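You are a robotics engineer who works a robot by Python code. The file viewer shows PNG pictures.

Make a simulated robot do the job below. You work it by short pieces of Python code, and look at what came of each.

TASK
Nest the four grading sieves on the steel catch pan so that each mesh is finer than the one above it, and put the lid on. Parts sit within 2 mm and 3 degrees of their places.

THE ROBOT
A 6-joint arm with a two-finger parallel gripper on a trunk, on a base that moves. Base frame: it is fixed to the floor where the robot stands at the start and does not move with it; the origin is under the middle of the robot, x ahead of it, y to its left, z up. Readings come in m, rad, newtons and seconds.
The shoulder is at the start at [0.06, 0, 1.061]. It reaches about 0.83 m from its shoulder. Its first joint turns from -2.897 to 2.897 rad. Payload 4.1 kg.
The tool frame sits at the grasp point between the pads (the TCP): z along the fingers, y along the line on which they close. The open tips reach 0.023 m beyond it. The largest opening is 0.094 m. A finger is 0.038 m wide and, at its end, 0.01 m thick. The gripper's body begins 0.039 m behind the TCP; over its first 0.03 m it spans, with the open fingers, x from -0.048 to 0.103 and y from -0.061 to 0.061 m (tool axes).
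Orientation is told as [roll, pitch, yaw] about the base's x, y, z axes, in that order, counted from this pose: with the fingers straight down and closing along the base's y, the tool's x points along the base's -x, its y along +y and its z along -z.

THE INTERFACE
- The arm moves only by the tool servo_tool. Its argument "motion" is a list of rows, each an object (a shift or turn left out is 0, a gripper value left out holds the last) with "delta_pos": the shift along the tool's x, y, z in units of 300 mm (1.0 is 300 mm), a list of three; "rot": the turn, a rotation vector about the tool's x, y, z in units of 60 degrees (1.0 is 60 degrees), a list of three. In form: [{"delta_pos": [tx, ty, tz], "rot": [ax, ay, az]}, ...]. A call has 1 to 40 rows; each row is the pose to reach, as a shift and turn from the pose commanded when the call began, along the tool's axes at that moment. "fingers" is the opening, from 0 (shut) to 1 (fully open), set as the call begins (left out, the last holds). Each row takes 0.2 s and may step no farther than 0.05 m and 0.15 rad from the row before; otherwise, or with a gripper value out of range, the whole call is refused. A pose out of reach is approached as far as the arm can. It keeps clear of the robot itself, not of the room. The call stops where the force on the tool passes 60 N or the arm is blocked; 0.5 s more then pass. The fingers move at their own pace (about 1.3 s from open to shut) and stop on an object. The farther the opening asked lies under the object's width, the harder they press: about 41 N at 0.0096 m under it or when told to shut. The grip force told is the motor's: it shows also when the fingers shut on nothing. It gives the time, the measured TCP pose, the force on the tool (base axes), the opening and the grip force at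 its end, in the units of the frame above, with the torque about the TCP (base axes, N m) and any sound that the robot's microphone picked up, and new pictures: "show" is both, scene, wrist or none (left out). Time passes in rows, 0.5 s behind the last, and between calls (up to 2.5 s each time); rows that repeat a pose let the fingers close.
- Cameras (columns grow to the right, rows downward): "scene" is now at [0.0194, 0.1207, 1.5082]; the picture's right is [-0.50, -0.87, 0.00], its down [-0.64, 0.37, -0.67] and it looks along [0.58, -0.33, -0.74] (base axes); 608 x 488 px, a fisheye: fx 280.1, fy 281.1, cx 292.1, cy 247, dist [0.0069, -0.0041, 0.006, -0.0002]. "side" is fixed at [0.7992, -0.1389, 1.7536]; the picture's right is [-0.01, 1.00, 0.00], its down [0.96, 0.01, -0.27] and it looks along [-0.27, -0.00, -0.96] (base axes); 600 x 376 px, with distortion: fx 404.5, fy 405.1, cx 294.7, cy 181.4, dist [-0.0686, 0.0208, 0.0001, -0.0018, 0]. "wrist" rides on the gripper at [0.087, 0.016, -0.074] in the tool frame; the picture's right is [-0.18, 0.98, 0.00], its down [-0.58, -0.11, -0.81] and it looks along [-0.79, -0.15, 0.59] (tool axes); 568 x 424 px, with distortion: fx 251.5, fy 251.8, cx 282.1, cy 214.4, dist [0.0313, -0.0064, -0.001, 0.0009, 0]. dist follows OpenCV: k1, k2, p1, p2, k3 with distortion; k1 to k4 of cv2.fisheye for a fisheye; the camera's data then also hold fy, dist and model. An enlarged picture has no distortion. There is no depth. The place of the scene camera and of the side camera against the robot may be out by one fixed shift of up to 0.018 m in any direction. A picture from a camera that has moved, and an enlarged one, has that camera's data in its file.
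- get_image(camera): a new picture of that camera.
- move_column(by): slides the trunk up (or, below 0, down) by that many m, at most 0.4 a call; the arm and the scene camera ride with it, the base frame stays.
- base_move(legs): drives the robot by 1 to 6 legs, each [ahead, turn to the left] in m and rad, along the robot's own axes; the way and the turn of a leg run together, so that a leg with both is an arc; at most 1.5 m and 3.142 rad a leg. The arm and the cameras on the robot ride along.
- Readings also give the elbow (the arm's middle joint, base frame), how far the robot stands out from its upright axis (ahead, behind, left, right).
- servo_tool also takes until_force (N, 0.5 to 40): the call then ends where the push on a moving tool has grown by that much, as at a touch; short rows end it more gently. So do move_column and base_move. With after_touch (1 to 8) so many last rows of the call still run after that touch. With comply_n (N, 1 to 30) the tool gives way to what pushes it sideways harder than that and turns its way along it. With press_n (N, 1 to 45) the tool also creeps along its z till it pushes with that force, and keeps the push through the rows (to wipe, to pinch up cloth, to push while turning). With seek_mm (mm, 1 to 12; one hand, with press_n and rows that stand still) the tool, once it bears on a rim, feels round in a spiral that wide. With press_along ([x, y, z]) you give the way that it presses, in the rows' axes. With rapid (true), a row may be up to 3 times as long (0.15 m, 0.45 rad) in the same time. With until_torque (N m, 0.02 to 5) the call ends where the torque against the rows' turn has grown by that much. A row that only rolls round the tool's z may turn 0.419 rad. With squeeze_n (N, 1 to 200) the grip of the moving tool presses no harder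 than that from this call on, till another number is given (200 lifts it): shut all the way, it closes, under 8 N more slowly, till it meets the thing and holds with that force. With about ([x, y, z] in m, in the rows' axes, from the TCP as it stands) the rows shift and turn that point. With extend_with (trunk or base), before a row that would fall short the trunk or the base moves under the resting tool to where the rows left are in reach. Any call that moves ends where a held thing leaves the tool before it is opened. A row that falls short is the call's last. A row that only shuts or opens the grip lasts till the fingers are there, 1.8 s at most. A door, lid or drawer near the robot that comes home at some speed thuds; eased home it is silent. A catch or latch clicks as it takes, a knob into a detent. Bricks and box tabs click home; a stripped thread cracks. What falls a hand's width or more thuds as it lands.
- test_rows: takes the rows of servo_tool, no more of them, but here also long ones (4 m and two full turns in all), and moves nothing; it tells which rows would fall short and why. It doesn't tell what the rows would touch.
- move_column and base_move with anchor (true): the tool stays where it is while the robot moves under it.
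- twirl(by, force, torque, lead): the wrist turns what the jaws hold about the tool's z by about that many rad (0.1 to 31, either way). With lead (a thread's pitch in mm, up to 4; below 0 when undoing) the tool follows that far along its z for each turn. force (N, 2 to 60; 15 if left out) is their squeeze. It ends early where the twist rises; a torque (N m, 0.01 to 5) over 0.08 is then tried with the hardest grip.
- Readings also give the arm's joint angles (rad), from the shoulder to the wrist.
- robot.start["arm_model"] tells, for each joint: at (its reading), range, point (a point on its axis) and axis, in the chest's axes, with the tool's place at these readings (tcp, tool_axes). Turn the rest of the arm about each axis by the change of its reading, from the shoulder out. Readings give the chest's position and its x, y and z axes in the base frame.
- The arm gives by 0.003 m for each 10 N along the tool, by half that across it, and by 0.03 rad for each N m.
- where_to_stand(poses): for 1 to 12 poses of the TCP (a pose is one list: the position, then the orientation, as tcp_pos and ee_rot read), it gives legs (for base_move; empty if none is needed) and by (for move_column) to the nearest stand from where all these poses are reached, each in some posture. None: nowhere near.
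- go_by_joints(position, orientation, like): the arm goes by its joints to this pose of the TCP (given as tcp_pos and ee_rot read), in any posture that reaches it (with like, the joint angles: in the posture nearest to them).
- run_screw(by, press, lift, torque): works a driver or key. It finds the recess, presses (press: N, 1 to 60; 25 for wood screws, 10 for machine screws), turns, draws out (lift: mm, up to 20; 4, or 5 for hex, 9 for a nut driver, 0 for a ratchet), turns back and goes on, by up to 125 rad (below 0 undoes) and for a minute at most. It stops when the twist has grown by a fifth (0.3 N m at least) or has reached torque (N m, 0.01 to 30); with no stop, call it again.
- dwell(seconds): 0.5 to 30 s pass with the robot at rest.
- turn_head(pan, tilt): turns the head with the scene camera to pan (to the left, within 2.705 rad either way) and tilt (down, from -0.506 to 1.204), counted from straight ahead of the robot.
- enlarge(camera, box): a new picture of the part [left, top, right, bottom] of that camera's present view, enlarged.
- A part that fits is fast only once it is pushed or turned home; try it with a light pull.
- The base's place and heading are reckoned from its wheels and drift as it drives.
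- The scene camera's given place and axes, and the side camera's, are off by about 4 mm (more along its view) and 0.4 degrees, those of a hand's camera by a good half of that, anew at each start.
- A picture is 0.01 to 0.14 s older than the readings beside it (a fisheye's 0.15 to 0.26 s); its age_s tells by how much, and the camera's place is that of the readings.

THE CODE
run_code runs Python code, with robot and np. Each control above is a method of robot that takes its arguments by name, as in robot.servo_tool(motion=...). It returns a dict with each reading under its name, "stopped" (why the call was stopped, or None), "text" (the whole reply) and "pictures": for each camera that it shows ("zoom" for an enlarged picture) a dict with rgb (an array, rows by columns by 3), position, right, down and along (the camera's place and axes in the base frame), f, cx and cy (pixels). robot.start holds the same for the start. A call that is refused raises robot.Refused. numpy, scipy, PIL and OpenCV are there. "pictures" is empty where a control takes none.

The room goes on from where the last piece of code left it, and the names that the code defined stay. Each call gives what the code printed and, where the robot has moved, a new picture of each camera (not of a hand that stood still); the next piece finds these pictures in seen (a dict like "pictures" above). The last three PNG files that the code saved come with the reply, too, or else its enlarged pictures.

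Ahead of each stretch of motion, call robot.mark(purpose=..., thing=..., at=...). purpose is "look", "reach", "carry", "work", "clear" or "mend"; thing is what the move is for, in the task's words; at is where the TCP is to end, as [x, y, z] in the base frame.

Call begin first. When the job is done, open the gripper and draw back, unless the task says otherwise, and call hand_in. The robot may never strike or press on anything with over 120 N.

Request:
begin()

```text
The code runs in /workdir/runs/start0.
t: 0.0
tcp_pos: [0.2571, -0.315, 1.0703]
ee_rot: [0.0, 0.0, 0.0]
contact_force: [-0.4, 0.4, -0.6]
moment: [0.01, -0.01, -0.03]
grip_width: 0.0942
grip_force: 0.1
joint angles: [1.009, 0.066, 0.0, 1.986, 0.0, 1.089, -1.009]
elbow: [0.0864, -0.0483, 1.3698]
trunk travel left (down, up): [-0.491, 0.099]
robot x, y, heading: [-0.0028, -0.0016, -0.0]
stands out: [0.31, 0.255, 0.268, 0.376]
chest position: [-0.0003, 0.0001, 1.0614]
chest axes: [[1.0, 0.0, 0.0], [0.0, 1.0, 0.0], [0.0, 0.0, 1.0]]
head pan, tilt: [-0.522, 0.838]
at 0 s; pictures: scene, wrist, side
```

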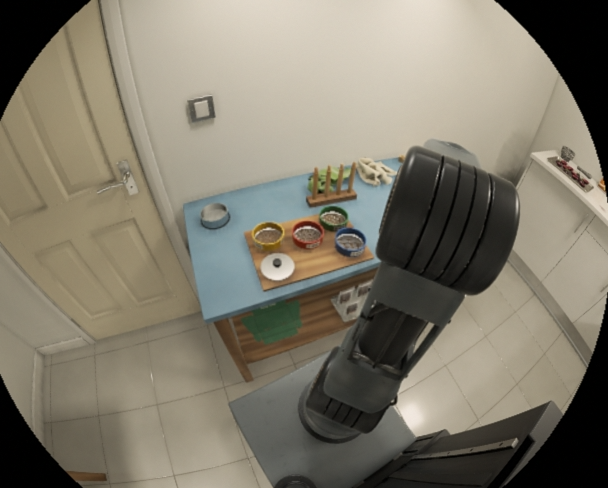

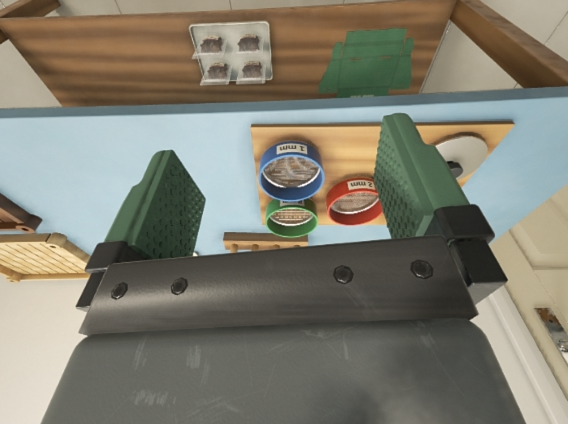

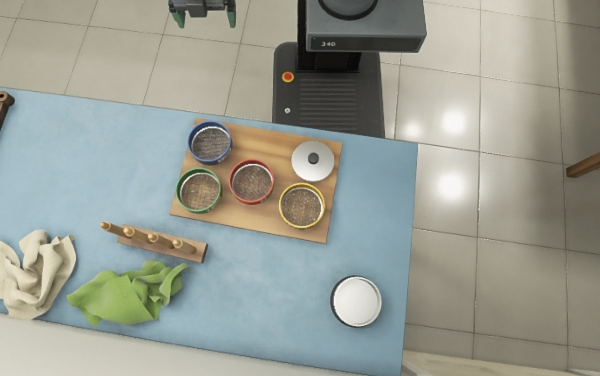

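```python
from PIL import Image
import cv2
print(robot.start.keys())
print(robot.start['arm_model'])
for k,p in robot.start['pictures'].items(): print(k,{a:b for a,b in p.items() if a!='rgb'})
z1=robot.enlarge(camera='side',box=[165,105,355,250])
z2=robot.enlarge(camera='scene',box=[240,195,380,295])
z3=robot.enlarge(camera='wrist',box=[240,120,400,250])
print(z1['text'])
```

```text
dict_keys(['stopped', 'text', 't', 'tcp_pos', 'ee_rot', 'contact_force', 'moment', 'grip_width', 'grip_force', 'joint angles', 'elbow', 'trunk travel left (down, up)', 'robot x, y, heading', 'stands out', 'chest position', 'chest axes', 'head pan, tilt', 'pictures', 'arm_model'])
{'at': [1.00863, 0.06632, 0.0, 1.98671, 0.0, 1.08856, -1.00863], 'range': [[-2.86234, 2.86234], [-1.46608, 2.05949], [0.0, 0.0], [0.03491, 2.56563], [-2.86234, 2.86234], [-2.00713, 2.00713], [-3.00197, 3.00197]], 'point': [[0.06, 0.0, -0.1608], [0.06, 0.0, 0.0001], [0.0633, -0.0052, 0.0935], [0.0903, -0.0481, 0.3091], [0.1502, -0.1431, 0.2912], [0.2584, -0.3148, 0.185], [0.2583, -0.3148, 0.115]], 'axis': [[0.0, 0.0, -1.0], [0.8461, 0.533, 0.0], [0.0, 0.0, 0.0], [0.8461, 0.533, 0.0], [0.4722, -0.7496, -0.4638], [0.8461, 0.533, -0.0001], [-0.0001, -0.0001, -1.0]], 'slides': [False, False, False, False, False, False, False], 'tcp': [0.2583, -0.3148, 0.008], 'tool_axes': [[-1.0, 0.0001, 0.0001], [0.0001, 1.0, -0.0001], [-0.0001, -0.0001, -1.0]]}
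scene {'position': array([0.0194, 0.1207, 1.5082]), 'right': array([-0.4987, -0.8668,  0.    ]), 'down': array([-0.6441,  0.3706, -0.6692]), 'along': array([ 0.5801, -0.3337, -0.743 ]), 'f': 280.1, 'cx': 292.1, 'cy': 247.0, 'fy': 281.1, 'dist': array([ 0.0069, -0.0041,  0.006 , -0.0002]), 'model': 'fisheye', 'age_s': 0.239}
wrist {'position': array([ 0.1702, -0.298 ,  1.1434]), 'right': array([ 0.1844,  0.9829, -0.0015]), 'down': array([ 0.5814, -0.1078,  0.8064]), 'along': array([ 0.7924, -0.1495, -0.5913]), 'f': 251.5, 'cx': 282.1, 'cy': 214.4, 'fy': 251.8, 'dist': array([ 0.0313, -0.0064, -0.001 ,  0.0009,  0.    ]), 'model': 'radial', 'age_s': 0.098}
side {'position': array([ 0.7992, -0.1389,  1.7536]), 'right': array([-0.0088,  1.    ,  0.    ]), 'down': array([ 0.9618,  0.0084, -0.2737]), 'along': array([-0.2737, -0.0024, -0.9618]), 'f': 404.5, 'cx': 294.7, 'cy': 181.4, 'fy': 405.1, 'dist': array([-0.0686,  0.0208,  0.0001, -0.0018,  0.    ]), 'model': 'radial', 'age_s': 0.084}
2.58 times; it has an f, cx and cy of its own
at 0 s; pictures: 002_zoom.png, 003_zoom.png, 004_zoom.png
```

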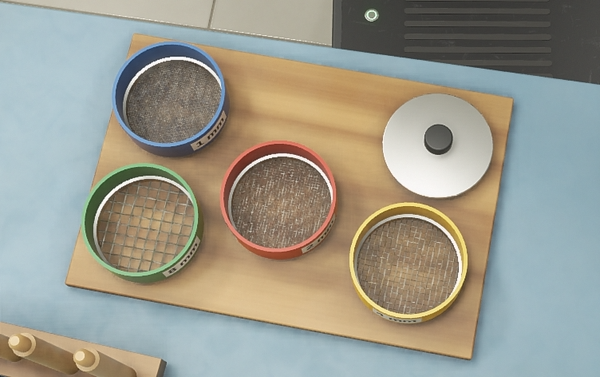

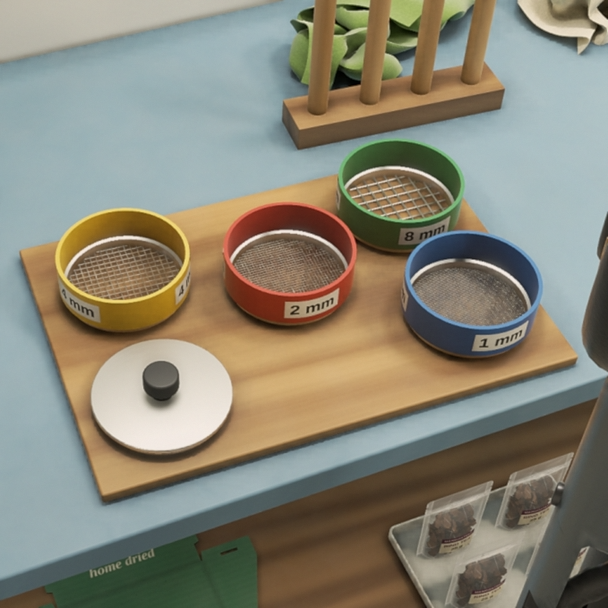

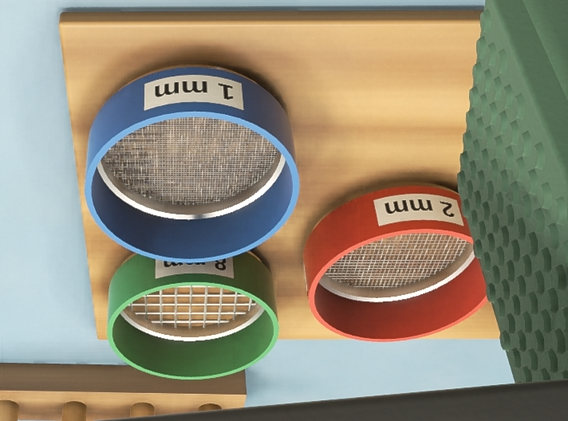

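```python
Z={}
Z['side_board']=z1['pictures']['zoom'];Z['scene_board']=z2['pictures']['zoom'];Z['wrist0']=z3['pictures']['zoom']
Z['side_pan']=robot.enlarge(camera='side',box=[317,265,397,335])['pictures']['zoom']
Z['scene_pan']=robot.enlarge(camera='scene',box=[185,188,245,243])['pictures']['zoom']
Z['scene_lid']=robot.enlarge(camera='scene',box=[243,215,308,290])['pictures']['zoom']
for k,p in Z.items(): print(k,p['rgb'].shape,{a:b for a,b in p.items() if a!='rgb'})
```

```text
side_board (377, 600, 3) {'position': array([ 0.7992, -0.1389,  1.7536]), 'right': array([-0.0088,  1.    ,  0.    ]), 'down': array([ 0.9618,  0.0084, -0.2737]), 'along': array([-0.2737, -0.0024, -0.9618]), 'f': 1043.7, 'cx': 390.2, 'cy': 198.3, 'age_s': 0.084}
scene_board (608, 608, 3) {'position': array([0.0194, 0.1207, 1.5082]), 'right': array([-0.4987, -0.8668,  0.    ]), 'down': array([-0.6441,  0.3706, -0.6692]), 'along': array([ 0.5801, -0.3337, -0.743 ]), 'f': 1173.2, 'cx': 222.9, 'cy': 312.7, 'age_s': 0.239}
wrist0 (421, 568, 3) {'position': array([ 0.1702, -0.298 ,  1.1434]), 'right': array([ 0.1844,  0.9829, -0.0015]), 'down': array([ 0.5814, -0.1078,  0.8064]), 'along': array([ 0.7924, -0.1495, -0.5913]), 'f': 819.5, 'cx': 161.9, 'cy': 305.3, 'age_s': 0.098}
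side_pan (377, 600, 3) {'position': array([ 0.7992, -0.1389,  1.7536]), 'right': array([-0.0088,  1.    ,  0.    ]), 'down': array([ 0.9618,  0.0084, -0.2737]), 'along': array([-0.2737, -0.0024, -0.9618]), 'f': 2117.8, 'cx': -30.9, 'cy': -438.5, 'age_s': 0.084}
scene_pan (608, 608, 3) {'position': array([0.0194, 0.1207, 1.5082]), 'right': array([-0.4987, -0.8668,  0.    ]), 'down': array([-0.6441,  0.3706, -0.6692]), 'along': array([ 0.5801, -0.3337, -0.743 ]), 'f': 2268.1, 'cx': 958.6, 'cy': 574.0, 'age_s': 0.239}
scene_lid (608, 608, 3) {'position': array([0.0194, 0.1207, 1.5082]), 'right': array([-0.4987, -0.8668,  0.    ]), 'down': array([-0.6441,  0.3706, -0.6692]), 'along': array([ 0.5801, -0.3337, -0.743 ]), 'f': 2241.3, 'cx': 439.4, 'cy': 258.6, 'age_s': 0.239}
at 0 s; pictures: 005_zoom.png, 006_zoom.png, 007_zoom.png
```

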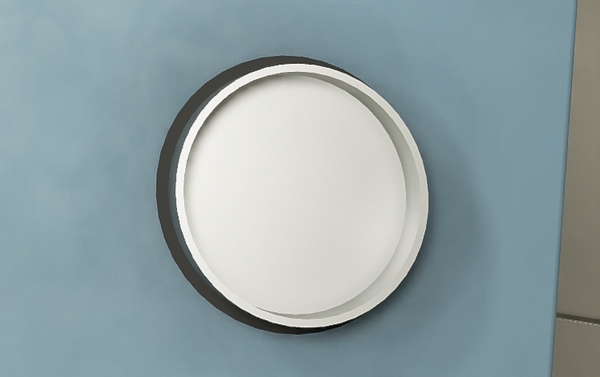

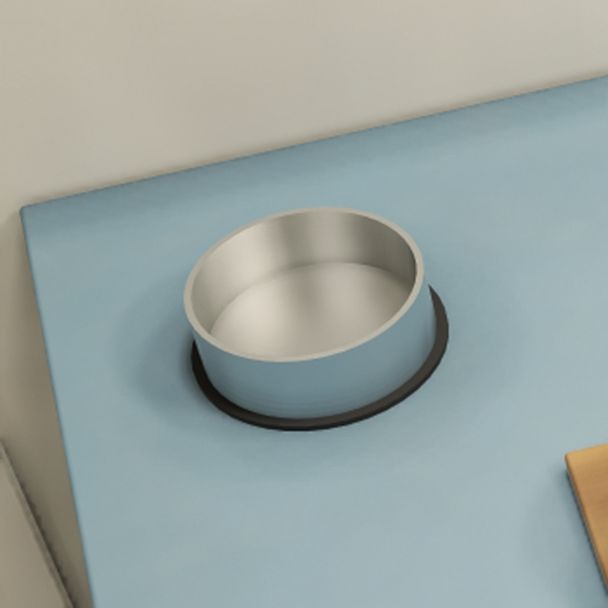

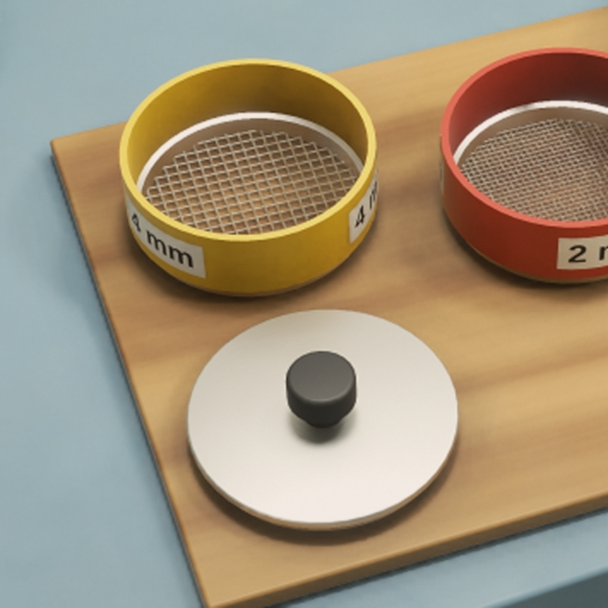

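```python
from scipy.optimize import least_squares
from scipy.spatial.transform import Rotation as Rot
from scipy.ndimage import map_coordinates, gaussian_filter
def axes(p):
    M=np.array([p['right'],p['down'],p['along']],float)
    u,s,vt=np.linalg.svd(M); return u@vt
def proj(p,X):
    X=np.atleast_2d(X); c=(X-p['position'])@axes(p).T
    if 'dist' in p:
        K=np.array([[p['f'],0,p['cx']],[0,p['fy'],p['cy']],[0,0,1.]])
        if p['model']=='fisheye':
            return cv2.fisheye.projectPoints(c[None],np.zeros(3),np.zeros(3),K,np.array(p['dist']))[0][0]
        return cv2.projectPoints(c,np.zeros(3),np.zeros(3),K,np.array(p['dist']))[0][:,0]
    return np.c_[p['f']*c[:,0]/c[:,2]+p['cx'],p['f']*c[:,1]/c[:,2]+p['cy']]
def ray(p,uv):
    uv=np.atleast_2d(np.array(uv,float))
    if 'dist' in p:
        K=np.array([[p['f'],0,p['cx']],[0,p['fy'],p['cy']],[0,0,1.]])
        n=(cv2.fisheye.undistortPoints if p['model']=='fisheye' else cv2.undistortPoints)(uv[:,None],K,np.array(p['dist']))[:,0]
    else: n=(uv-[p['cx'],p['cy']])/p['f']
    d=np.c_[n,np.ones(len(n))]@axes(p)
    return d/np.linalg.norm(d,axis=1)[:,None]
def onz(p,uv,z):
    d=ray(p,uv); t=(z-p['position'][2])/d[:,2]; return p['position']+d*t[:,None]
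def tri(obs):
    A=np.zeros((3,3));b=np.zeros(3)
    for p,uv in obs:
        d=ray(p,uv)[0];M=np.eye(3)-np.outer(d,d);A+=M;b+=M@p['position']
    X=np.linalg.solve(A,b)
    return X,[np.linalg.norm(np.cross(X-p['position'],ray(p,uv)[0])).round(4) for p,uv in obs]
np.set_printoptions(precision=4,suppress=True,linewidth=150)
sb,cb,w0=Z['side_board'],Z['scene_board'],Z['wrist0']
print('blue',tri([(sb,(168,95)),(cb,(474,280)),(w0,(191,186))]),tri([(sb,(168,95)),(cb,(474,280))]))
print('green',tri([(sb,(140,220)),(cb,(401,181)),(w0,(192,331))]),tri([(sb,(140,220)),(cb,(401,181))]))
print('red',tri([(sb,(278,196)),(cb,(290,249))]))
print('yellow',tri([(sb,(408,261)),(cb,(123,256))]))
print('knob',tri([(sb,(438,137)),(cb,(161,375))]))
print('lid',tri([(sb,(437,146)),(cb,(162,395))]))
print('pan',tri([(Z['side_pan'],(302,195)),(Z['scene_pan'],(304,284))]))
print('board',tri([(sb,(513,97)),(cb,(103,497))]),tri([(sb,(472,359)),(cb,(21,250))]),tri([(sb,(134,34)),(cb,(577,358)),(w0,(59,22))]))
```

```text
blue (array([ 0.4506, -0.3415,  0.8693]), [np.float64(0.0023), np.float64(0.0039), np.float64(0.0057)]) (array([ 0.4519, -0.3441,  0.8707]), [np.float64(0.0011), np.float64(0.0011)])
green (array([ 0.5685, -0.3588,  0.8703]), [np.float64(0.0015), np.float64(0.0037), np.float64(0.0046)]) (array([ 0.5692, -0.3608,  0.8716]), [np.float64(0.0014), np.float64(0.0014)])
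red (array([ 0.5469, -0.2407,  0.8729]), [np.float64(0.0012), np.float64(0.0012)])
yellow (array([ 0.6042, -0.1265,  0.8728]), [np.float64(0.0013), np.float64(0.0013)])
knob (array([ 0.4896, -0.0992,  0.8685]), [np.float64(0.0005), np.float64(0.0005)])
lid (array([ 0.4902, -0.0992,  0.8452]), [np.float64(0.0006), np.float64(0.0006)])
pan (array([ 0.8096, -0.0062,  0.8644]), [np.float64(0.0014), np.float64(0.0014)])
board (array([ 0.4385, -0.027 ,  0.8373]), [np.float64(0.0002), np.float64(0.0002)]) (array([ 0.6834, -0.0707,  0.8384]), [np.float64(0.0023), np.float64(0.0023)]) (array([ 0.3745, -0.3866,  0.8329]), [np.float64(0.0022), np.float64(0.0024), np.float64(0.0043)])
at 0 s; pictures: none, as the robot has not moved
```

```python
def zoom(cam,box): return robot.enlarge(camera=cam,box=[int(round(v)) for v in box])['pictures']['zoom']
Z['w_blue']=zoom('wrist',[248,132,338,206])
Z['c_blue']=zoom('scene',[328,219,376,265])
Z['s_blue']=zoom('side',[170,115,250,172])
```

```text
at 0 s; pictures: 008_zoom.png, 009_zoom.png, 010_zoom.png
```

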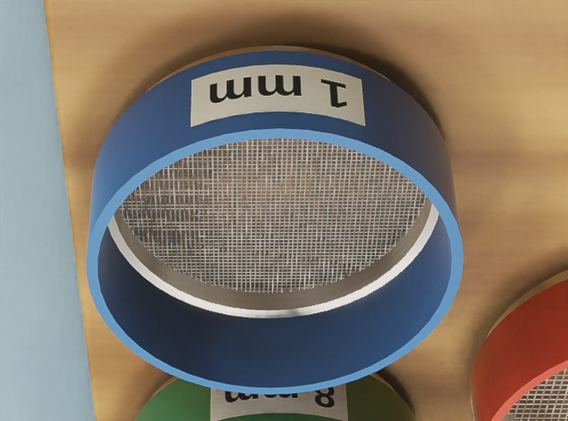

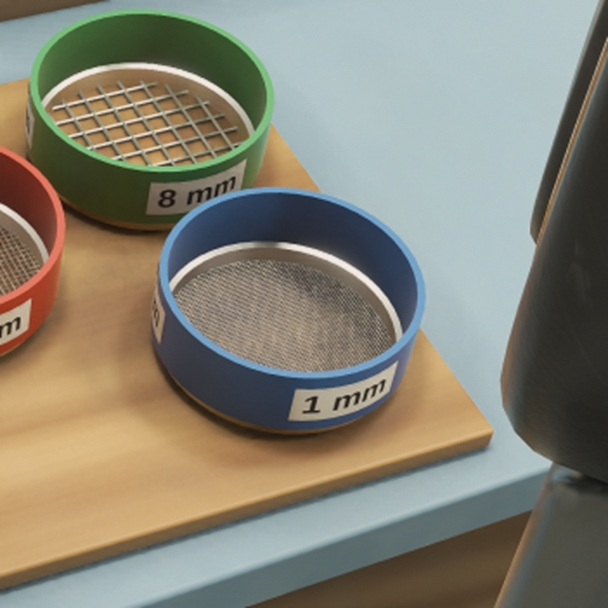

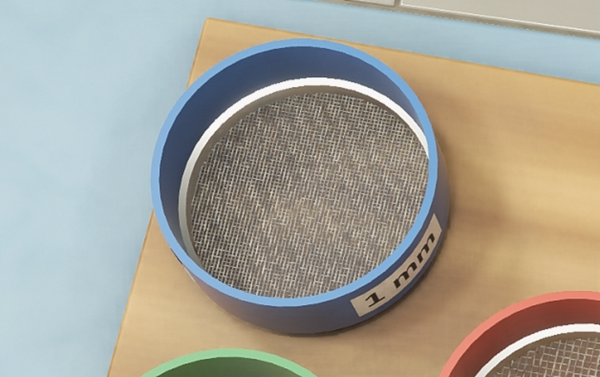

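```python
def circ(c,r,n=120,nrm=None,ang=None):
    a=np.linspace(0,2*np.pi,n,endpoint=False) if ang is None else ang
    P=np.c_[r*np.cos(a),r*np.sin(a),0*a]
    if nrm is not None:
        P=Rot.from_rotvec([nrm[0],nrm[1],0]).apply(P)
    return P+np.array(c)
def overlay(p,circles,name,sc=2,crop=None):
    im=cv2.resize(np.ascontiguousarray(p['rgb']).astype(np.uint8),None,fx=sc,fy=sc,interpolation=cv2.INTER_CUBIC)
    cols=[(255,0,255),(0,255,255),(255,255,0),(255,0,0),(0,255,0),(255,128,0)]
    for i,P in enumerate(circles):
        uv=proj(p,P) if P.shape[1]==3 else P
        for u,v in uv:
            if abs(u)<5000 and abs(v)<5000: cv2.circle(im,(int(round((u+.5)*sc-.5)),int(round((v+.5)*sc-.5))),1,cols[i%6],-1)
    if crop is not None: im=im[crop[1]*sc:crop[3]*sc,crop[0]*sc:crop[2]*sc]
    Image.fromarray(im).save(name)
def edges(p,P,w=4,thr=6,closed=True,sig=0.8):
    uv=proj(p,P) if P.shape[1]==3 else P
    t=(np.roll(uv,-1,0)-np.roll(uv,1,0)) if closed else np.gradient(uv,axis=0)
    t/=np.linalg.norm(t,axis=1)[:,None]; n=np.c_[t[:,1],-t[:,0]]
    im=gaussian_filter(p['rgb'].astype(float),(sig,sig,0)); H,W=im.shape[:2]
    s=np.arange(-w,w+.01,.25); out=[]
    for q,m in zip(uv,n):
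        pts=q+s[:,None]*m
        if pts.min()<1 or pts[:,0].max()>W-2 or pts[:,1].max()>H-2: continue
        v=np.stack([map_coordinates(im[...,k],[pts[:,1],pts[:,0]],order=1) for k in range(3)],1)
        g=np.linalg.norm(gaussian_filter(np.gradient(v,axis=0),(1.5,0)),axis=1)*4
        i=g.argmax()
        if 0<i<len(s)-1 and g[i]>thr: out.append(pts[i])
    return np.array(out).reshape(-1,2)
def fit2d(P):
    f=lambda x: np.hypot(P[:,0]-x[0],P[:,1]-x[1])-x[2]
    r=least_squares(f,[*P[:,:2].mean(0),0.05],loss='soft_l1',f_scale=0.0002)
    return r.x,np.median(np.abs(r.fun))
def ellpts(pts,n=120):
    (x,y),(a,b),th=cv2.fitEllipse(np.array(pts,np.float32));th=np.radians(th);t=np.linspace(0,2*np.pi,n,endpoint=False)
    return np.c_[x+a/2*np.cos(t)*np.cos(th)-b/2*np.sin(t)*np.sin(th),y+a/2*np.cos(t)*np.sin(th)+b/2*np.sin(t)*np.cos(th)]
E={}
for k,pts in {'w_blue':[(98,262),(275,138),(451,262),(275,386),(140,180),(410,180),(150,348)],
              'c_blue':[(167,279),(290,194),(418,290),(295,371),(200,220),(380,345)],
              's_blue':[(160,175),(300,47),(429,160),(290,297),(200,85),(385,258)]}.items():
    e=edges(Z[k],ellpts(pts),4); e=edges(Z[k],ellpts(e),2.5);E[k]=e
    for z in (0.865,0.87,0.875): print(k,z,fit2d(onz(Z[k],e,z)))
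    overlay(Z[k],[e],k+'.png')
```

```text
w_blue 0.865 (array([ 0.4568, -0.3376,  0.0486]), np.float64(4.1898504091506666e-05))
w_blue 0.87 (array([ 0.4516, -0.3369,  0.0477]), np.float64(4.11674042269973e-05))
w_blue 0.875 (array([ 0.4465, -0.3362,  0.0469]), np.float64(4.0435912052438905e-05))
c_blue 0.865 (array([ 0.4602, -0.3502,  0.0509]), np.float64(0.0010508653627890885))
c_blue 0.87 (array([ 0.4568, -0.3465,  0.0505]), np.float64(0.0010421486089048013))
c_blue 0.875 (array([ 0.4533, -0.3429,  0.0501]), np.float64(0.0010334305656889073))
s_blue 0.865 (array([ 0.4482, -0.3444,  0.0482]), np.float64(5.4437733733841975e-05))
s_blue 0.87 (array([ 0.4502, -0.3433,  0.048 ]), np.float64(5.411241936919414e-05))
s_blue 0.875 (array([ 0.4522, -0.3421,  0.0477]), np.float64(5.37869538186006e-05))
at 0 s; pictures: w_blue.png, c_blue.png, s_blue.png
```

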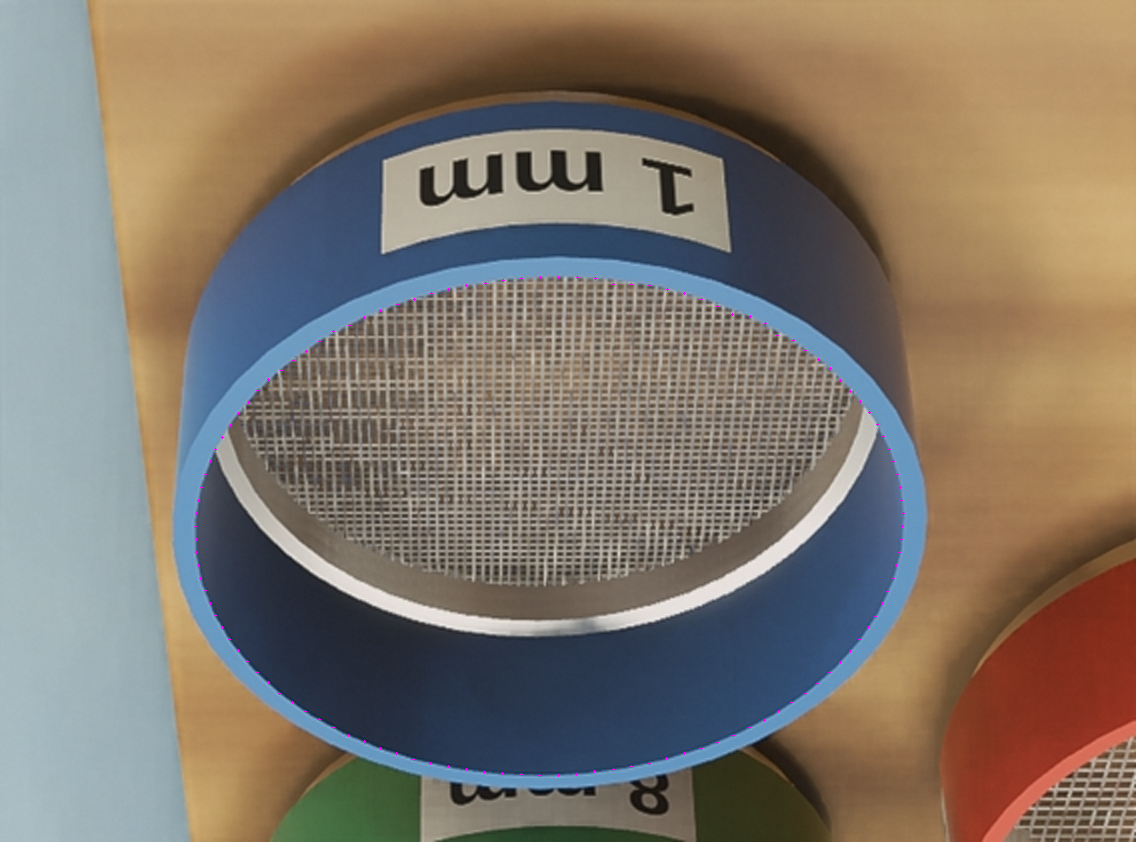

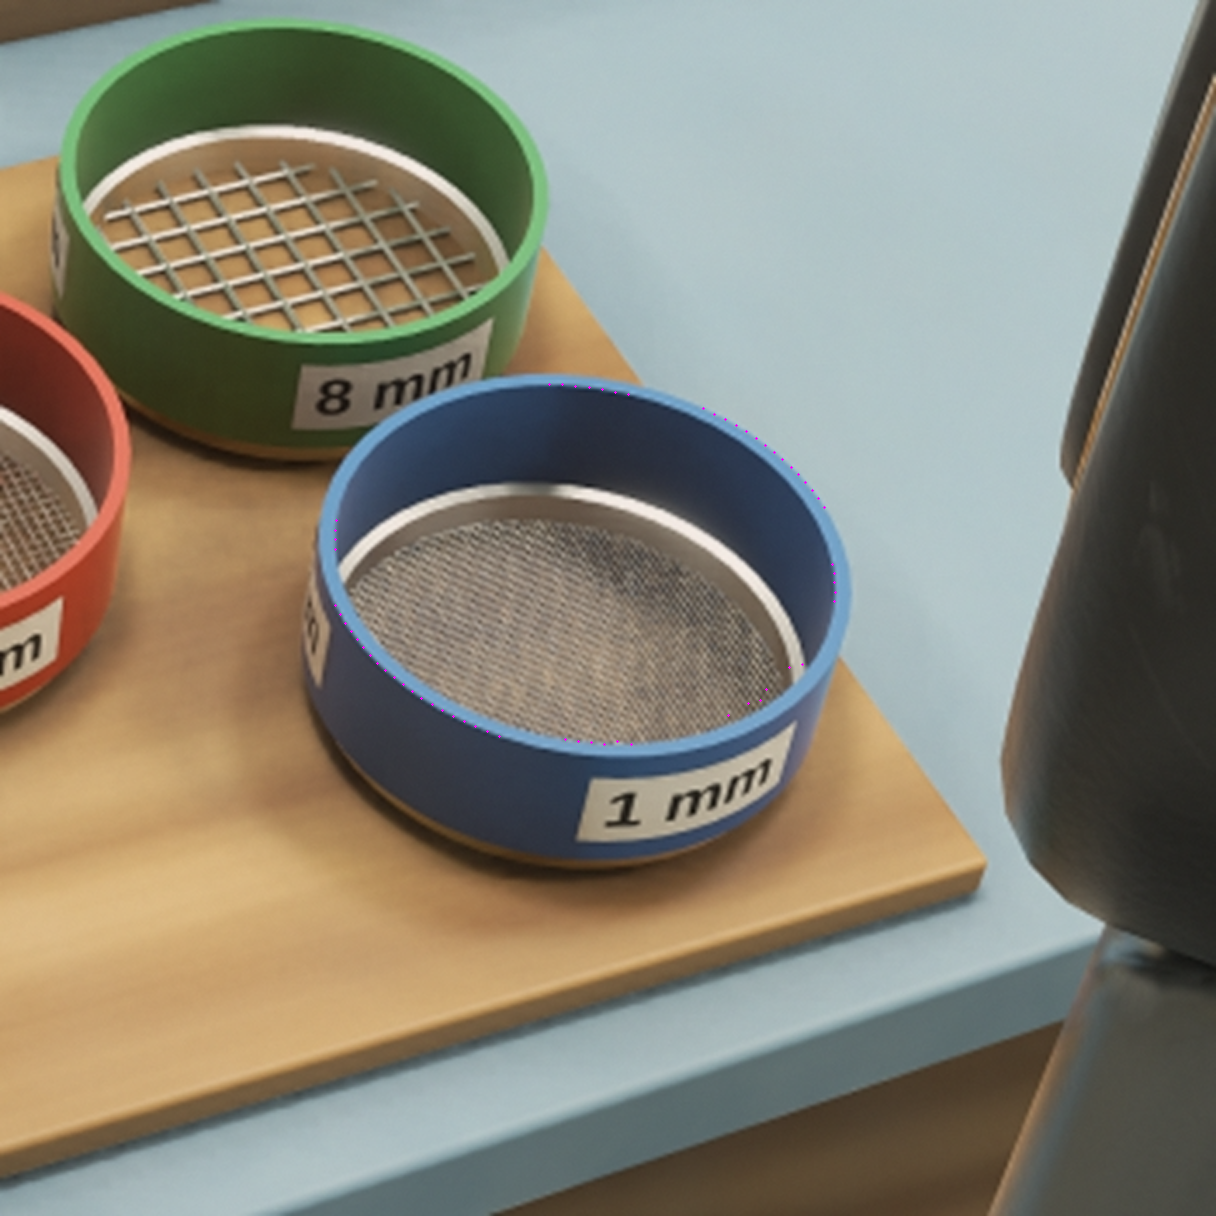

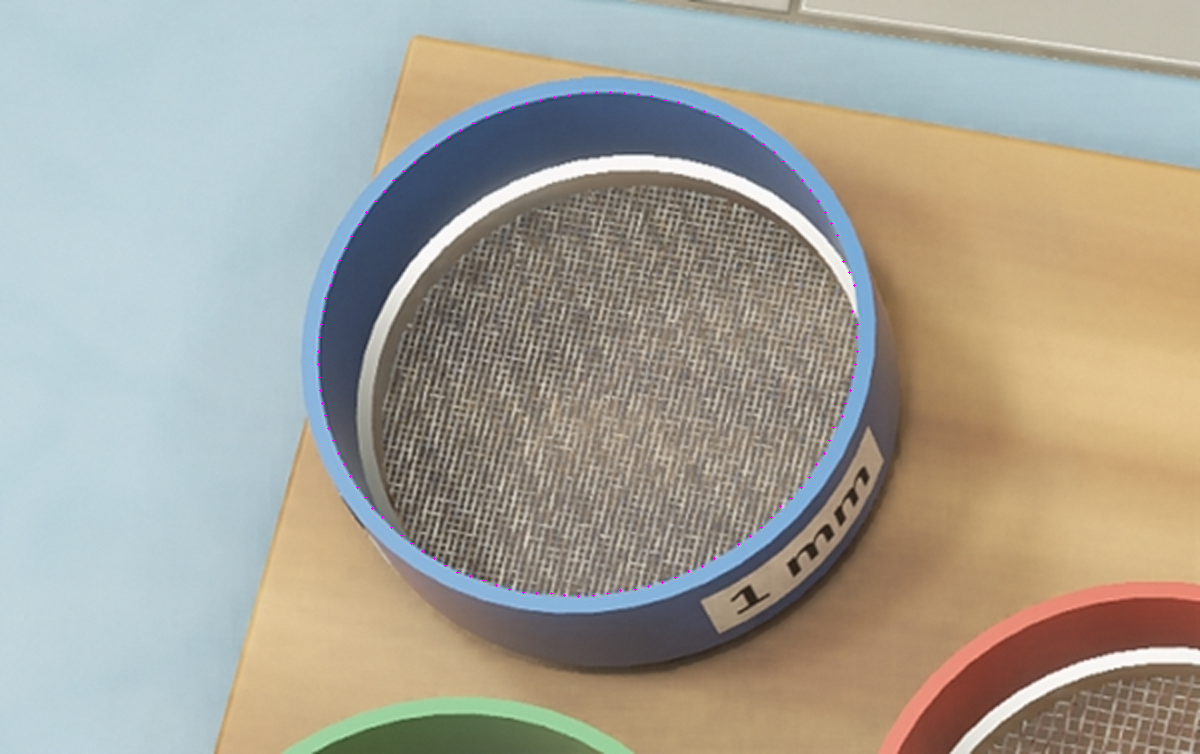

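```python
zr=0.869
p=Z['w_blue'];(bx,by,ri),_=fit2d(onz(p,E['w_blue'],zr));print(bx,by,ri)
def z_at_r(p,uv,c,r,near=True):
    d=ray(p,uv)[0];o=p['position']-[c[0],c[1],0]
    a=d[:2]@d[:2];b=2*o[:2]@d[:2];cc=o[:2]@o[:2]-r*r
    t=(-b+(-1 if near else 1)*np.sqrt(b*b-4*a*cc))/(2*a);return (o+t*d)[2]
e=edges(p,circ([bx,by,zr],ri+0.003),2.5,thr=3);print('outer',fit2d(onz(p,e,zr)))
print('wall bottom',zr-z_at_r(p,(280,50.5),(bx,by),ri+0.003))
for r in (0.046,0.047,0.0475):print('skirt bottom',r,zr-z_at_r(p,(280,45.5),(bx,by),r))
print('ledge',zr-z_at_r(p,(275,317.5),(bx,by),ri,False))
zl=z_at_r(p,(275,317.5),(bx,by),ri,False)
q=onz(p,(275,310),zl)[0];rl=np.hypot(q[0]-bx,q[1]-by);print('ledge inner r',rl)
print('mesh',zr-z_at_r(p,(275,292),(bx,by),rl,False))
# side camera for all
C={}
for k,c in dict(blue=(0.450,-0.3435),green=(0.568,-0.360),red=(0.545,-0.240),yellow=(0.603,-0.1255)).items():
    uv=proj(robot.start['pictures']['side'],[*c,zr])[0]
    p=zoom('side',[uv[0]-40,uv[1]-28,uv[0]+40,uv[1]+28]);Z['s_'+k]=p
    x=[*c,0.048]
    for w in (5,3,2):
        e=edges(p,circ([x[0],x[1],zr],0.0478),w);x,res=fit2d(onz(p,e,zr))
    print(k,x,res,len(e));C[k]=x[:2]
p=Z['side_pan']
e=edges(p,ellpts([(176,195),(302,63),(428,195),(302,327),(213,102),(391,288)]),3);print('pan outer',fit2d(onz(p,e,0.862)))
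e2=edges(p,ellpts([(184,195),(302,71),(420,195),(302,319),(219,108),(385,282)]),3,thr=2);print('pan inner',fit2d(onz(p,e2,0.862)))
overlay(p,[e,e2],'a.png')
for yaw in (0,0.5,-0.5,1.57,-1.57):
    r=robot.where_to_stand(poses=[[0.81,-0.055,0.89,0,0,yaw],[0.81,0.045,1.05,0,0,yaw],[0.45,-0.39,0.87,0,0,yaw],[0.49,-0.1,0.87,0,0,yaw]]);print(yaw,r['text'])
```

```text
0.45266205492370615 -0.3370729028618732 0.04791194829810875
outer (array([ 0.4527, -0.3371,  0.0511]), np.float64(4.897854002024887e-05))
wall bottom 0.030069138337128543
skirt bottom 0.046 0.03853963111218972
skirt bottom 0.047 0.03722715091639084
skirt bottom 0.0475 0.03657098565171657
ledge 0.02794168304581257
ledge inner r 0.04448876539429237
mesh 0.035505375903116976
blue [ 0.4498 -0.3436  0.048 ] 4.7288173233586694e-05 113
green [ 0.5678 -0.3608  0.0481] 7.016859456994429e-05 117
red [ 0.5452 -0.2404  0.048 ] 4.6086993426910916e-05 115
yellow [ 0.6019 -0.1251  0.048 ] 4.20878124931523e-05 114
pan outer (array([ 0.8092, -0.0047,  0.051 ]), np.float64(4.659999772246848e-05))
pan inner (array([ 0.8093, -0.0047,  0.0478]), np.float64(4.929057790220223e-05))
0 legs: None
by: None
0.5 legs: None
by: None
-0.5 legs: None
by: None
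1.57 legs: None
by: None
-1.57 legs: None
by: None
at 0 s; pictures: scene, wrist, side, a.png
```

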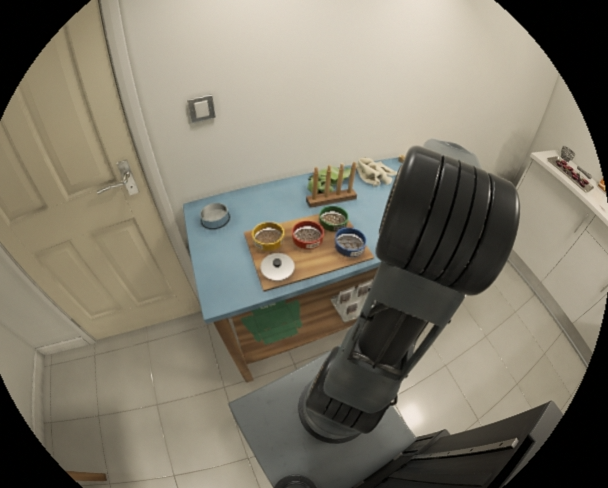

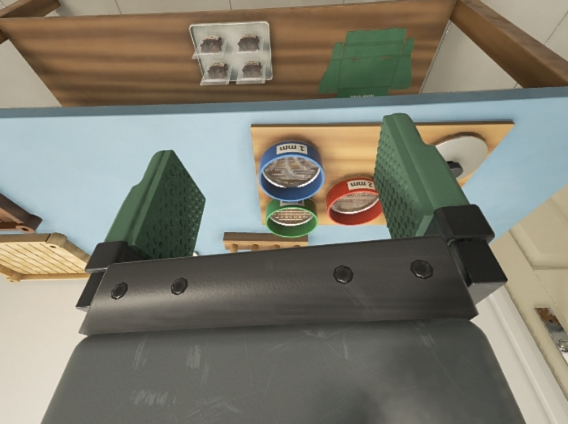

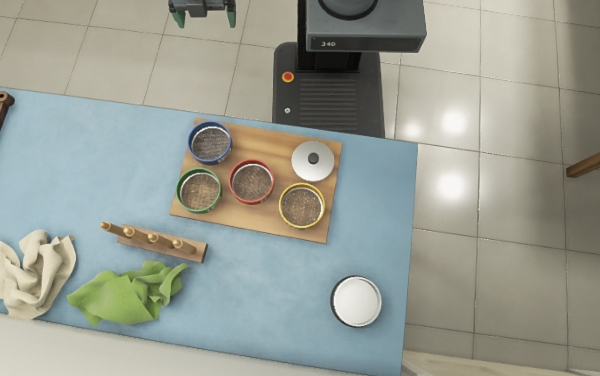

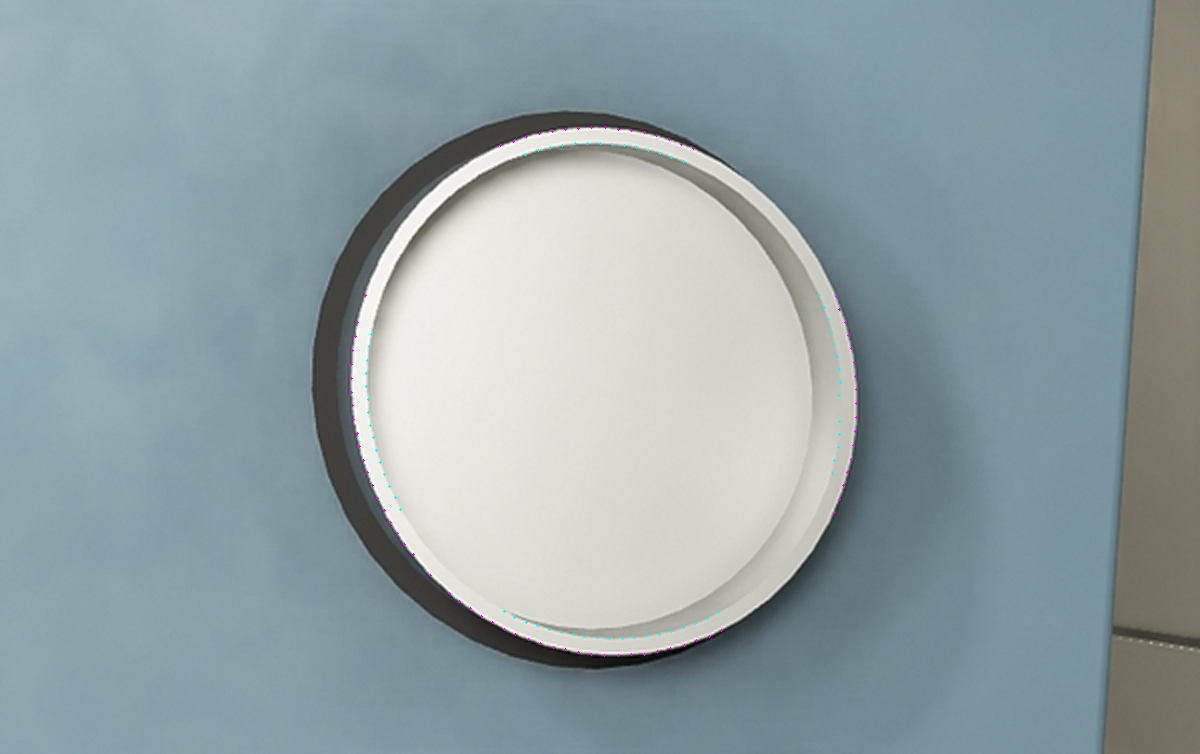

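```python
S0=robot.start['pictures']['side'];C0=robot.start['pictures']['scene'];W0=robot.start['pictures']['wrist']
print(onz(S0,[(417,143),(402,374),(0,88),(200,113),(0,314),(300,360)],0.822))
print('leg',onz(C0,[(249,381)],0))
print('rack',tri([(S0,(177,243)),(C0,(316,168))]))
def wts(ps): 
    r=robot.where_to_stand(poses=[list(map(float,q)) for q in ps]);return r['legs'],r['by']
for x in (0.70,0.72,0.74,0.76,0.78,0.81):
    print(x,wts([[x,0,0.89,0,0,0]]))
for pit in (-0.3,-0.5,-0.7):
    print(pit,wts([[0.81,0,0.89,0,pit,0],[0.81,0,1.03,0,pit,0]]))
Z['base']=zoom('side',[250,0,440,150])
Z['cbase']=zoom('scene',[180,280,400,488])
```

```text
[[ 0.4325  0.1615  0.822 ]
 [ 0.9614  0.0934  0.822 ]
 [ 0.2836 -0.9242  0.822 ]
 [ 0.3567 -0.3821  0.822 ]
 [ 0.8512 -0.8038  0.822 ]
 [ 0.933  -0.126   0.822 ]]
leg [[0.474  0.1269 0.    ]]
rack (array([ 0.7034, -0.3656,  0.988 ]), [np.float64(0.0028), np.float64(0.0028)])
0.7 ([[0.15, 0.0]], 0.0)
0.72 ([[0.15, 0.0]], 0.0)
0.74 ([[0.15, 0.0]], 0.0)
0.76 ([[0.15, 0.0]], 0.0)
0.78 ([[0.0, -0.464], [0.3354, 0.0], [0.0, 0.464]], -0.2)
0.81 ([[0.0, -0.464], [0.3354, 0.0], [0.0, 0.464]], -0.2)
-0.3 ([[0.0, -0.38], [0.4039, 0.0], [0.0, 0.38]], -0.2)
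-0.5 ([[0.15, 0.0]], 0.0)
-0.7 ([[0.15, 0.0]], 0.0)
at 0 s; pictures: scene, wrist, side, 030_zoom.png, 031_zoom.png
```

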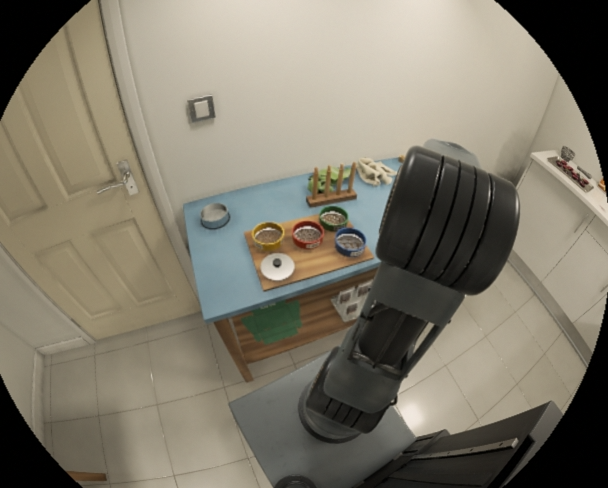

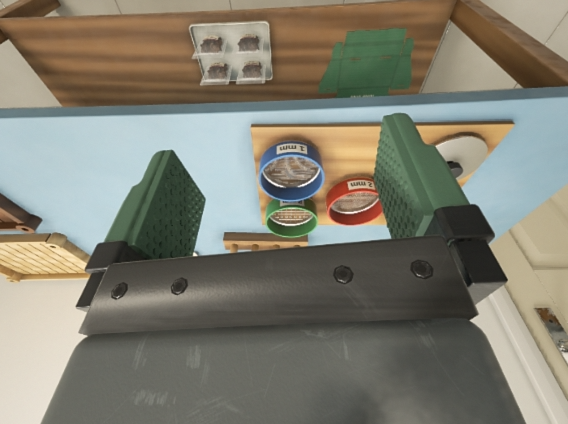

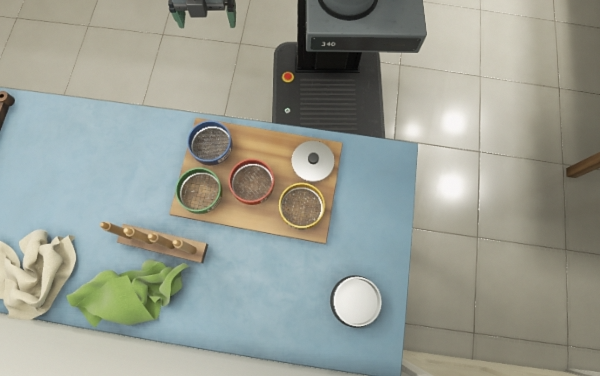

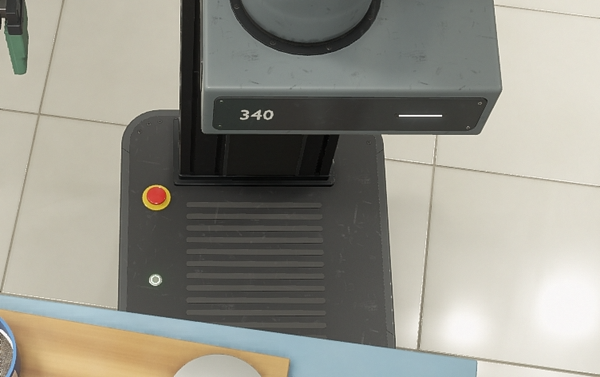

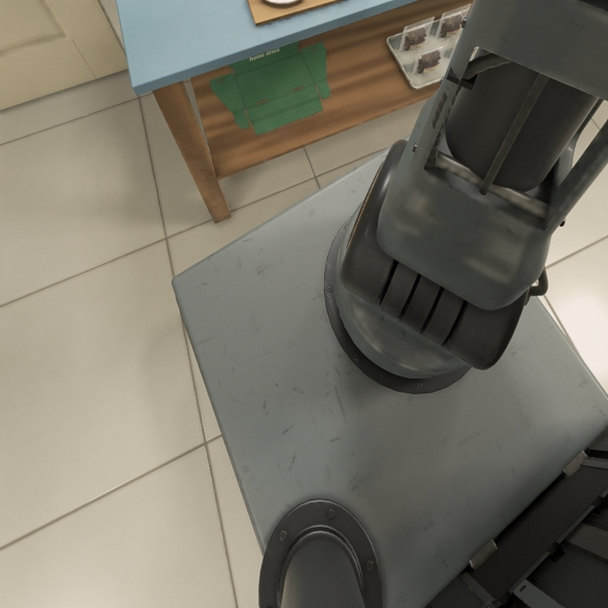

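```python
Z['wshelf']=zoom('wrist',[150,0,480,110])
p=Z['cbase']
for z in (0.15,0.2,0.25,0.3):
    print(z,'edge',onz(p,[(217,178),(300,147),(400,109)],z)[:,:2].ravel(),'green',onz(p,[(256,135),(323,110)],z)[:,:2].ravel(),onz(W0,[(405,28),(348,31)],z)[:,:2].ravel())
print(onz(p,[(215,223),(231,216)],0))
print('trunk front',onz(p,[(172,279)],0.9),onz(Z['base'],[(204,92),(500,88)],0.9))
print('base',onz(Z['base'],[(150,110),(120,200),(118,310),(388,200),(394,345)],0.25))
```

```text
0.15 edge [ 0.5165  0.0973  0.4816 -0.1143  0.4372 -0.393 ] green [ 0.5646 -0.0315  0.5366 -0.2147] [ 0.5588  0.0381  0.5308 -0.1449]
0.2 edge [ 0.4982  0.0982  0.4645 -0.1056  0.4218 -0.3741] green [ 0.5445 -0.0259  0.5175 -0.2023] [ 0.5392  0.0212  0.5126 -0.1526]
0.25 edge [ 0.4799  0.099   0.4475 -0.097   0.4064 -0.3552] green [ 0.5245 -0.0203  0.4985 -0.19  ] [ 0.5197  0.0042  0.4945 -0.1603]
0.3 edge [ 0.4616  0.0999  0.4305 -0.0883  0.391  -0.3363] green [ 0.5044 -0.0147  0.4795 -0.1776] [ 0.5001 -0.0127  0.4763 -0.168 ]
[[0.4715 0.1432 0.    ]
 [0.4661 0.1009 0.    ]]
trunk front [[0.1766 0.1856 0.9   ]] [[ 0.18   -0.1133  0.9   ]
 [ 0.1728  0.1834  0.9   ]]
base [[-0.254  -0.1885  0.25  ]
 [-0.0766 -0.2369  0.25  ]
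 [ 0.1267 -0.2355  0.25  ]
 [-0.0806  0.2199  0.25  ]
 [ 0.1847  0.2162  0.25  ]]
at 0 s; pictures: 033_zoom.png
```

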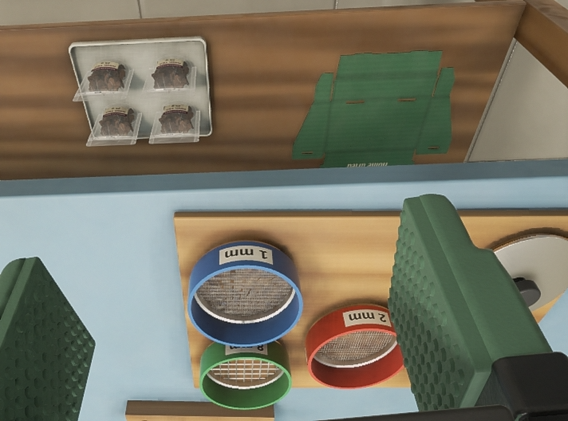

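```python
robot.mark(purpose='reach',thing='1 mm sieve (stand from which sieves and catch pan are in reach)',at=[0.322,-0.355,1.07])
r=robot.base_move(legs=[[0.11,-0.136]]);print(r['text'])
last=r
```

```text
t: 1.6
tcp_pos: [0.3245, -0.3541, 1.0695]
ee_rot: [0.001, 0.0, -0.136]
contact_force: [0.2, 1.2, -0.6]
moment: [0.0, 0.0, -0.02]
grip_width: 0.0942
grip_force: 0.0
joint angles: [1.009, 0.065, 0.0, 1.986, 0.0, 1.089, -1.009]
elbow: [0.1912, -0.0673, 1.3706]
trunk travel left (down, up): [-0.491, 0.099]
robot x, y, heading: [0.1122, -0.0085, -0.142]
stands out: [0.31, 0.264, 0.268, 0.376]
chest position: [0.1107, -0.008, 1.062]
chest axes: [[0.9908, -0.1355, 0.0002], [0.1355, 0.9908, 0.0], [-0.0002, 0.0001, 1.0]]
head pan, tilt: [-0.522, 0.838]
at 2 s; pictures: scene, wrist, side
```

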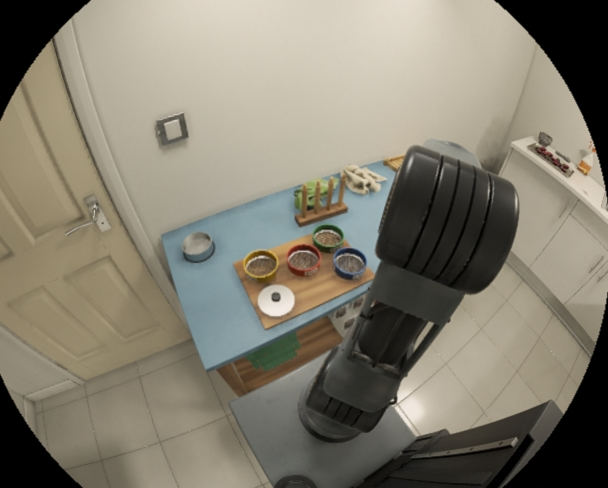

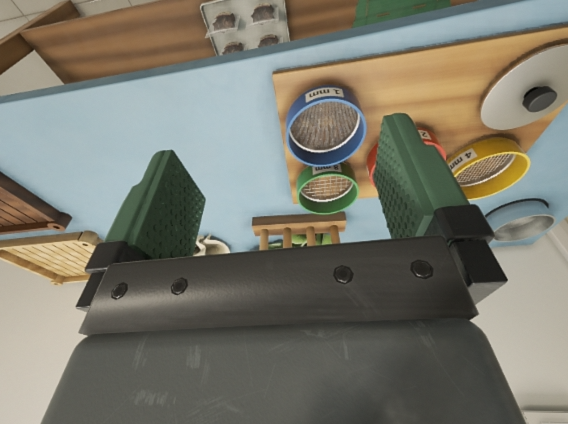

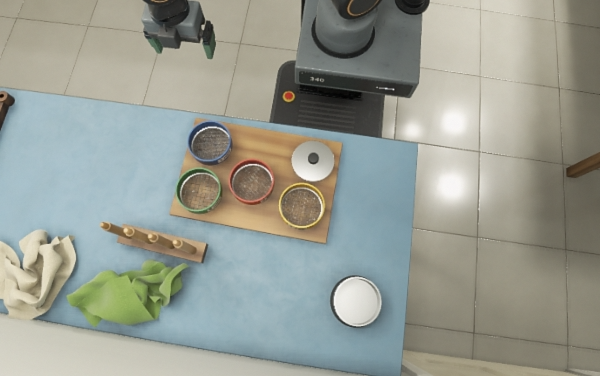

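```python
R0=np.diag([-1.,1,-1])
def Rof(rpy): return Rot.from_euler('xyz',rpy).as_matrix()@R0
def rpyof(R): return Rot.from_matrix(R@R0).as_euler('xyz')
cmd=dict(p=np.array(last['tcp_pos'],float),R=Rof([0,0,-0.136]))
def rows_of(poses):
    out=[]
    for p,R in poses:
        out.append(dict(delta_pos=(cmd['R'].T@(p-cmd['p'])/0.3).tolist(),rot=(Rot.from_matrix(cmd['R'].T@R).as_rotvec()/np.radians(60)).tolist()))
    return out
def path(pts,R1=None,step=0.04,rstep=0.13,rspan=(0,1),blend=0.05,nmin=2):
    P=[cmd['p']]+[np.array(q,float) for q in pts];R1=cmd['R'] if R1 is None else R1
    D=[P[0]]
    for i in range(1,len(P)-1):
        a,b,c=P[i-1],P[i],P[i+1];la,lc=np.linalg.norm(b-a),np.linalg.norm(c-b)
        s=b+(a-b)/la*min(blend,la/2);e=b+(c-b)/lc*min(blend,lc/2)
        for t in np.linspace(0,1,12): D.append((1-t)**2*s+2*t*(1-t)*b+t*t*e)
    D.append(P[-1]);D=np.array(D);L=np.r_[0,np.cumsum(np.linalg.norm(np.diff(D,axis=0),axis=1))]+np.arange(len(D))*1e-12
    rv=Rot.from_matrix(cmd['R'].T@R1).as_rotvec()
    for n in range(nmin,41):
        v=np.minimum(np.minimum(np.arange(1,n+1),np.arange(n,0,-1))/3,1);u=np.cumsum(v)/v.sum()
        w=np.clip((u-rspan[0])/(rspan[1]-rspan[0]),0,1)
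        if np.diff(np.r_[0,u]).max()*L[-1]<=step and np.diff(np.r_[0,w]).max()*np.linalg.norm(rv)<=rstep: break
    return [(np.array([np.interp(ui*L[-1],L,D[:,k]) for k in range(3)]),cmd['R']@Rot.from_rotvec(rv*wi).as_matrix()) for ui,wi in zip(u,w)]
LOG=[]
def run(poses,**kw):
    global last
    r=robot.servo_tool(motion=rows_of(poses),**kw);last=r
    if r['stopped'] or 'press_n' in kw or 'comply_n' in kw: cmd['p']=np.array(r['tcp_pos'],float);cmd['R']=poses[-1][1]
    else: cmd['p'],cmd['R']=poses[-1][0].copy(),poses[-1][1].copy()
    LOG.append((cmd['p'].copy(),r))
    print(len(poses),'rows; stop:',r['stopped'],'| cmd',cmd['p'],rpyof(cmd['R']),'| tcp',r['tcp_pos'],r['ee_rot'],'F',r['contact_force'],'M',r['moment'],'grip',r['grip_width'],r['grip_force'],'q',r['joint angles'],'trunk',r['trunk travel left (down, up)'])
    return r
def fitrim(p,c,z,r=0.048,ws=(8,4,2.5),thr=5):
    x=[c[0],c[1],r]
    for w in ws:
        e=edges(p,circ([x[0],x[1],z],x[2]),w,thr);x,res=fit2d(onz(p,e,z))
    return x,res,e
p=zoom('wrist',[270,80,385,175]);Z['w_blue1']=p
x,res,e=fitrim(p,(0.4527,-0.337),0.869);print(x,res,len(e));E['w_blue1']=e
overlay(p,[e],'a.png')
RM=0.0485 # grasp radius
def gpos(c,yaw,z): return np.r_[np.array(c[:2])+RM*Rof([0,0,yaw])[:2,1],z]
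yb=0.75
T=[(gpos(x,yb,0.93),Rof([0,0,yb])),(gpos(x,yb,0.873),Rof([0,0,yb])),(gpos(x,yb,0.96),Rof([0,0,yb])),(np.array([0.762,0,0.96]),Rof([0,0,1.571])),(np.array([0.762,0,0.89]),Rof([0,0,1.571])),(np.array([0.762,0,1.05]),Rof([0,0,1.571]))]
print(robot.test_rows(motion=rows_of(T))['text'])
```

```text
[ 0.4529 -0.3377  0.0478] 3.430706688262175e-05 117
every row is in reach
at 2 s; pictures: scene, wrist, side, a.png
```

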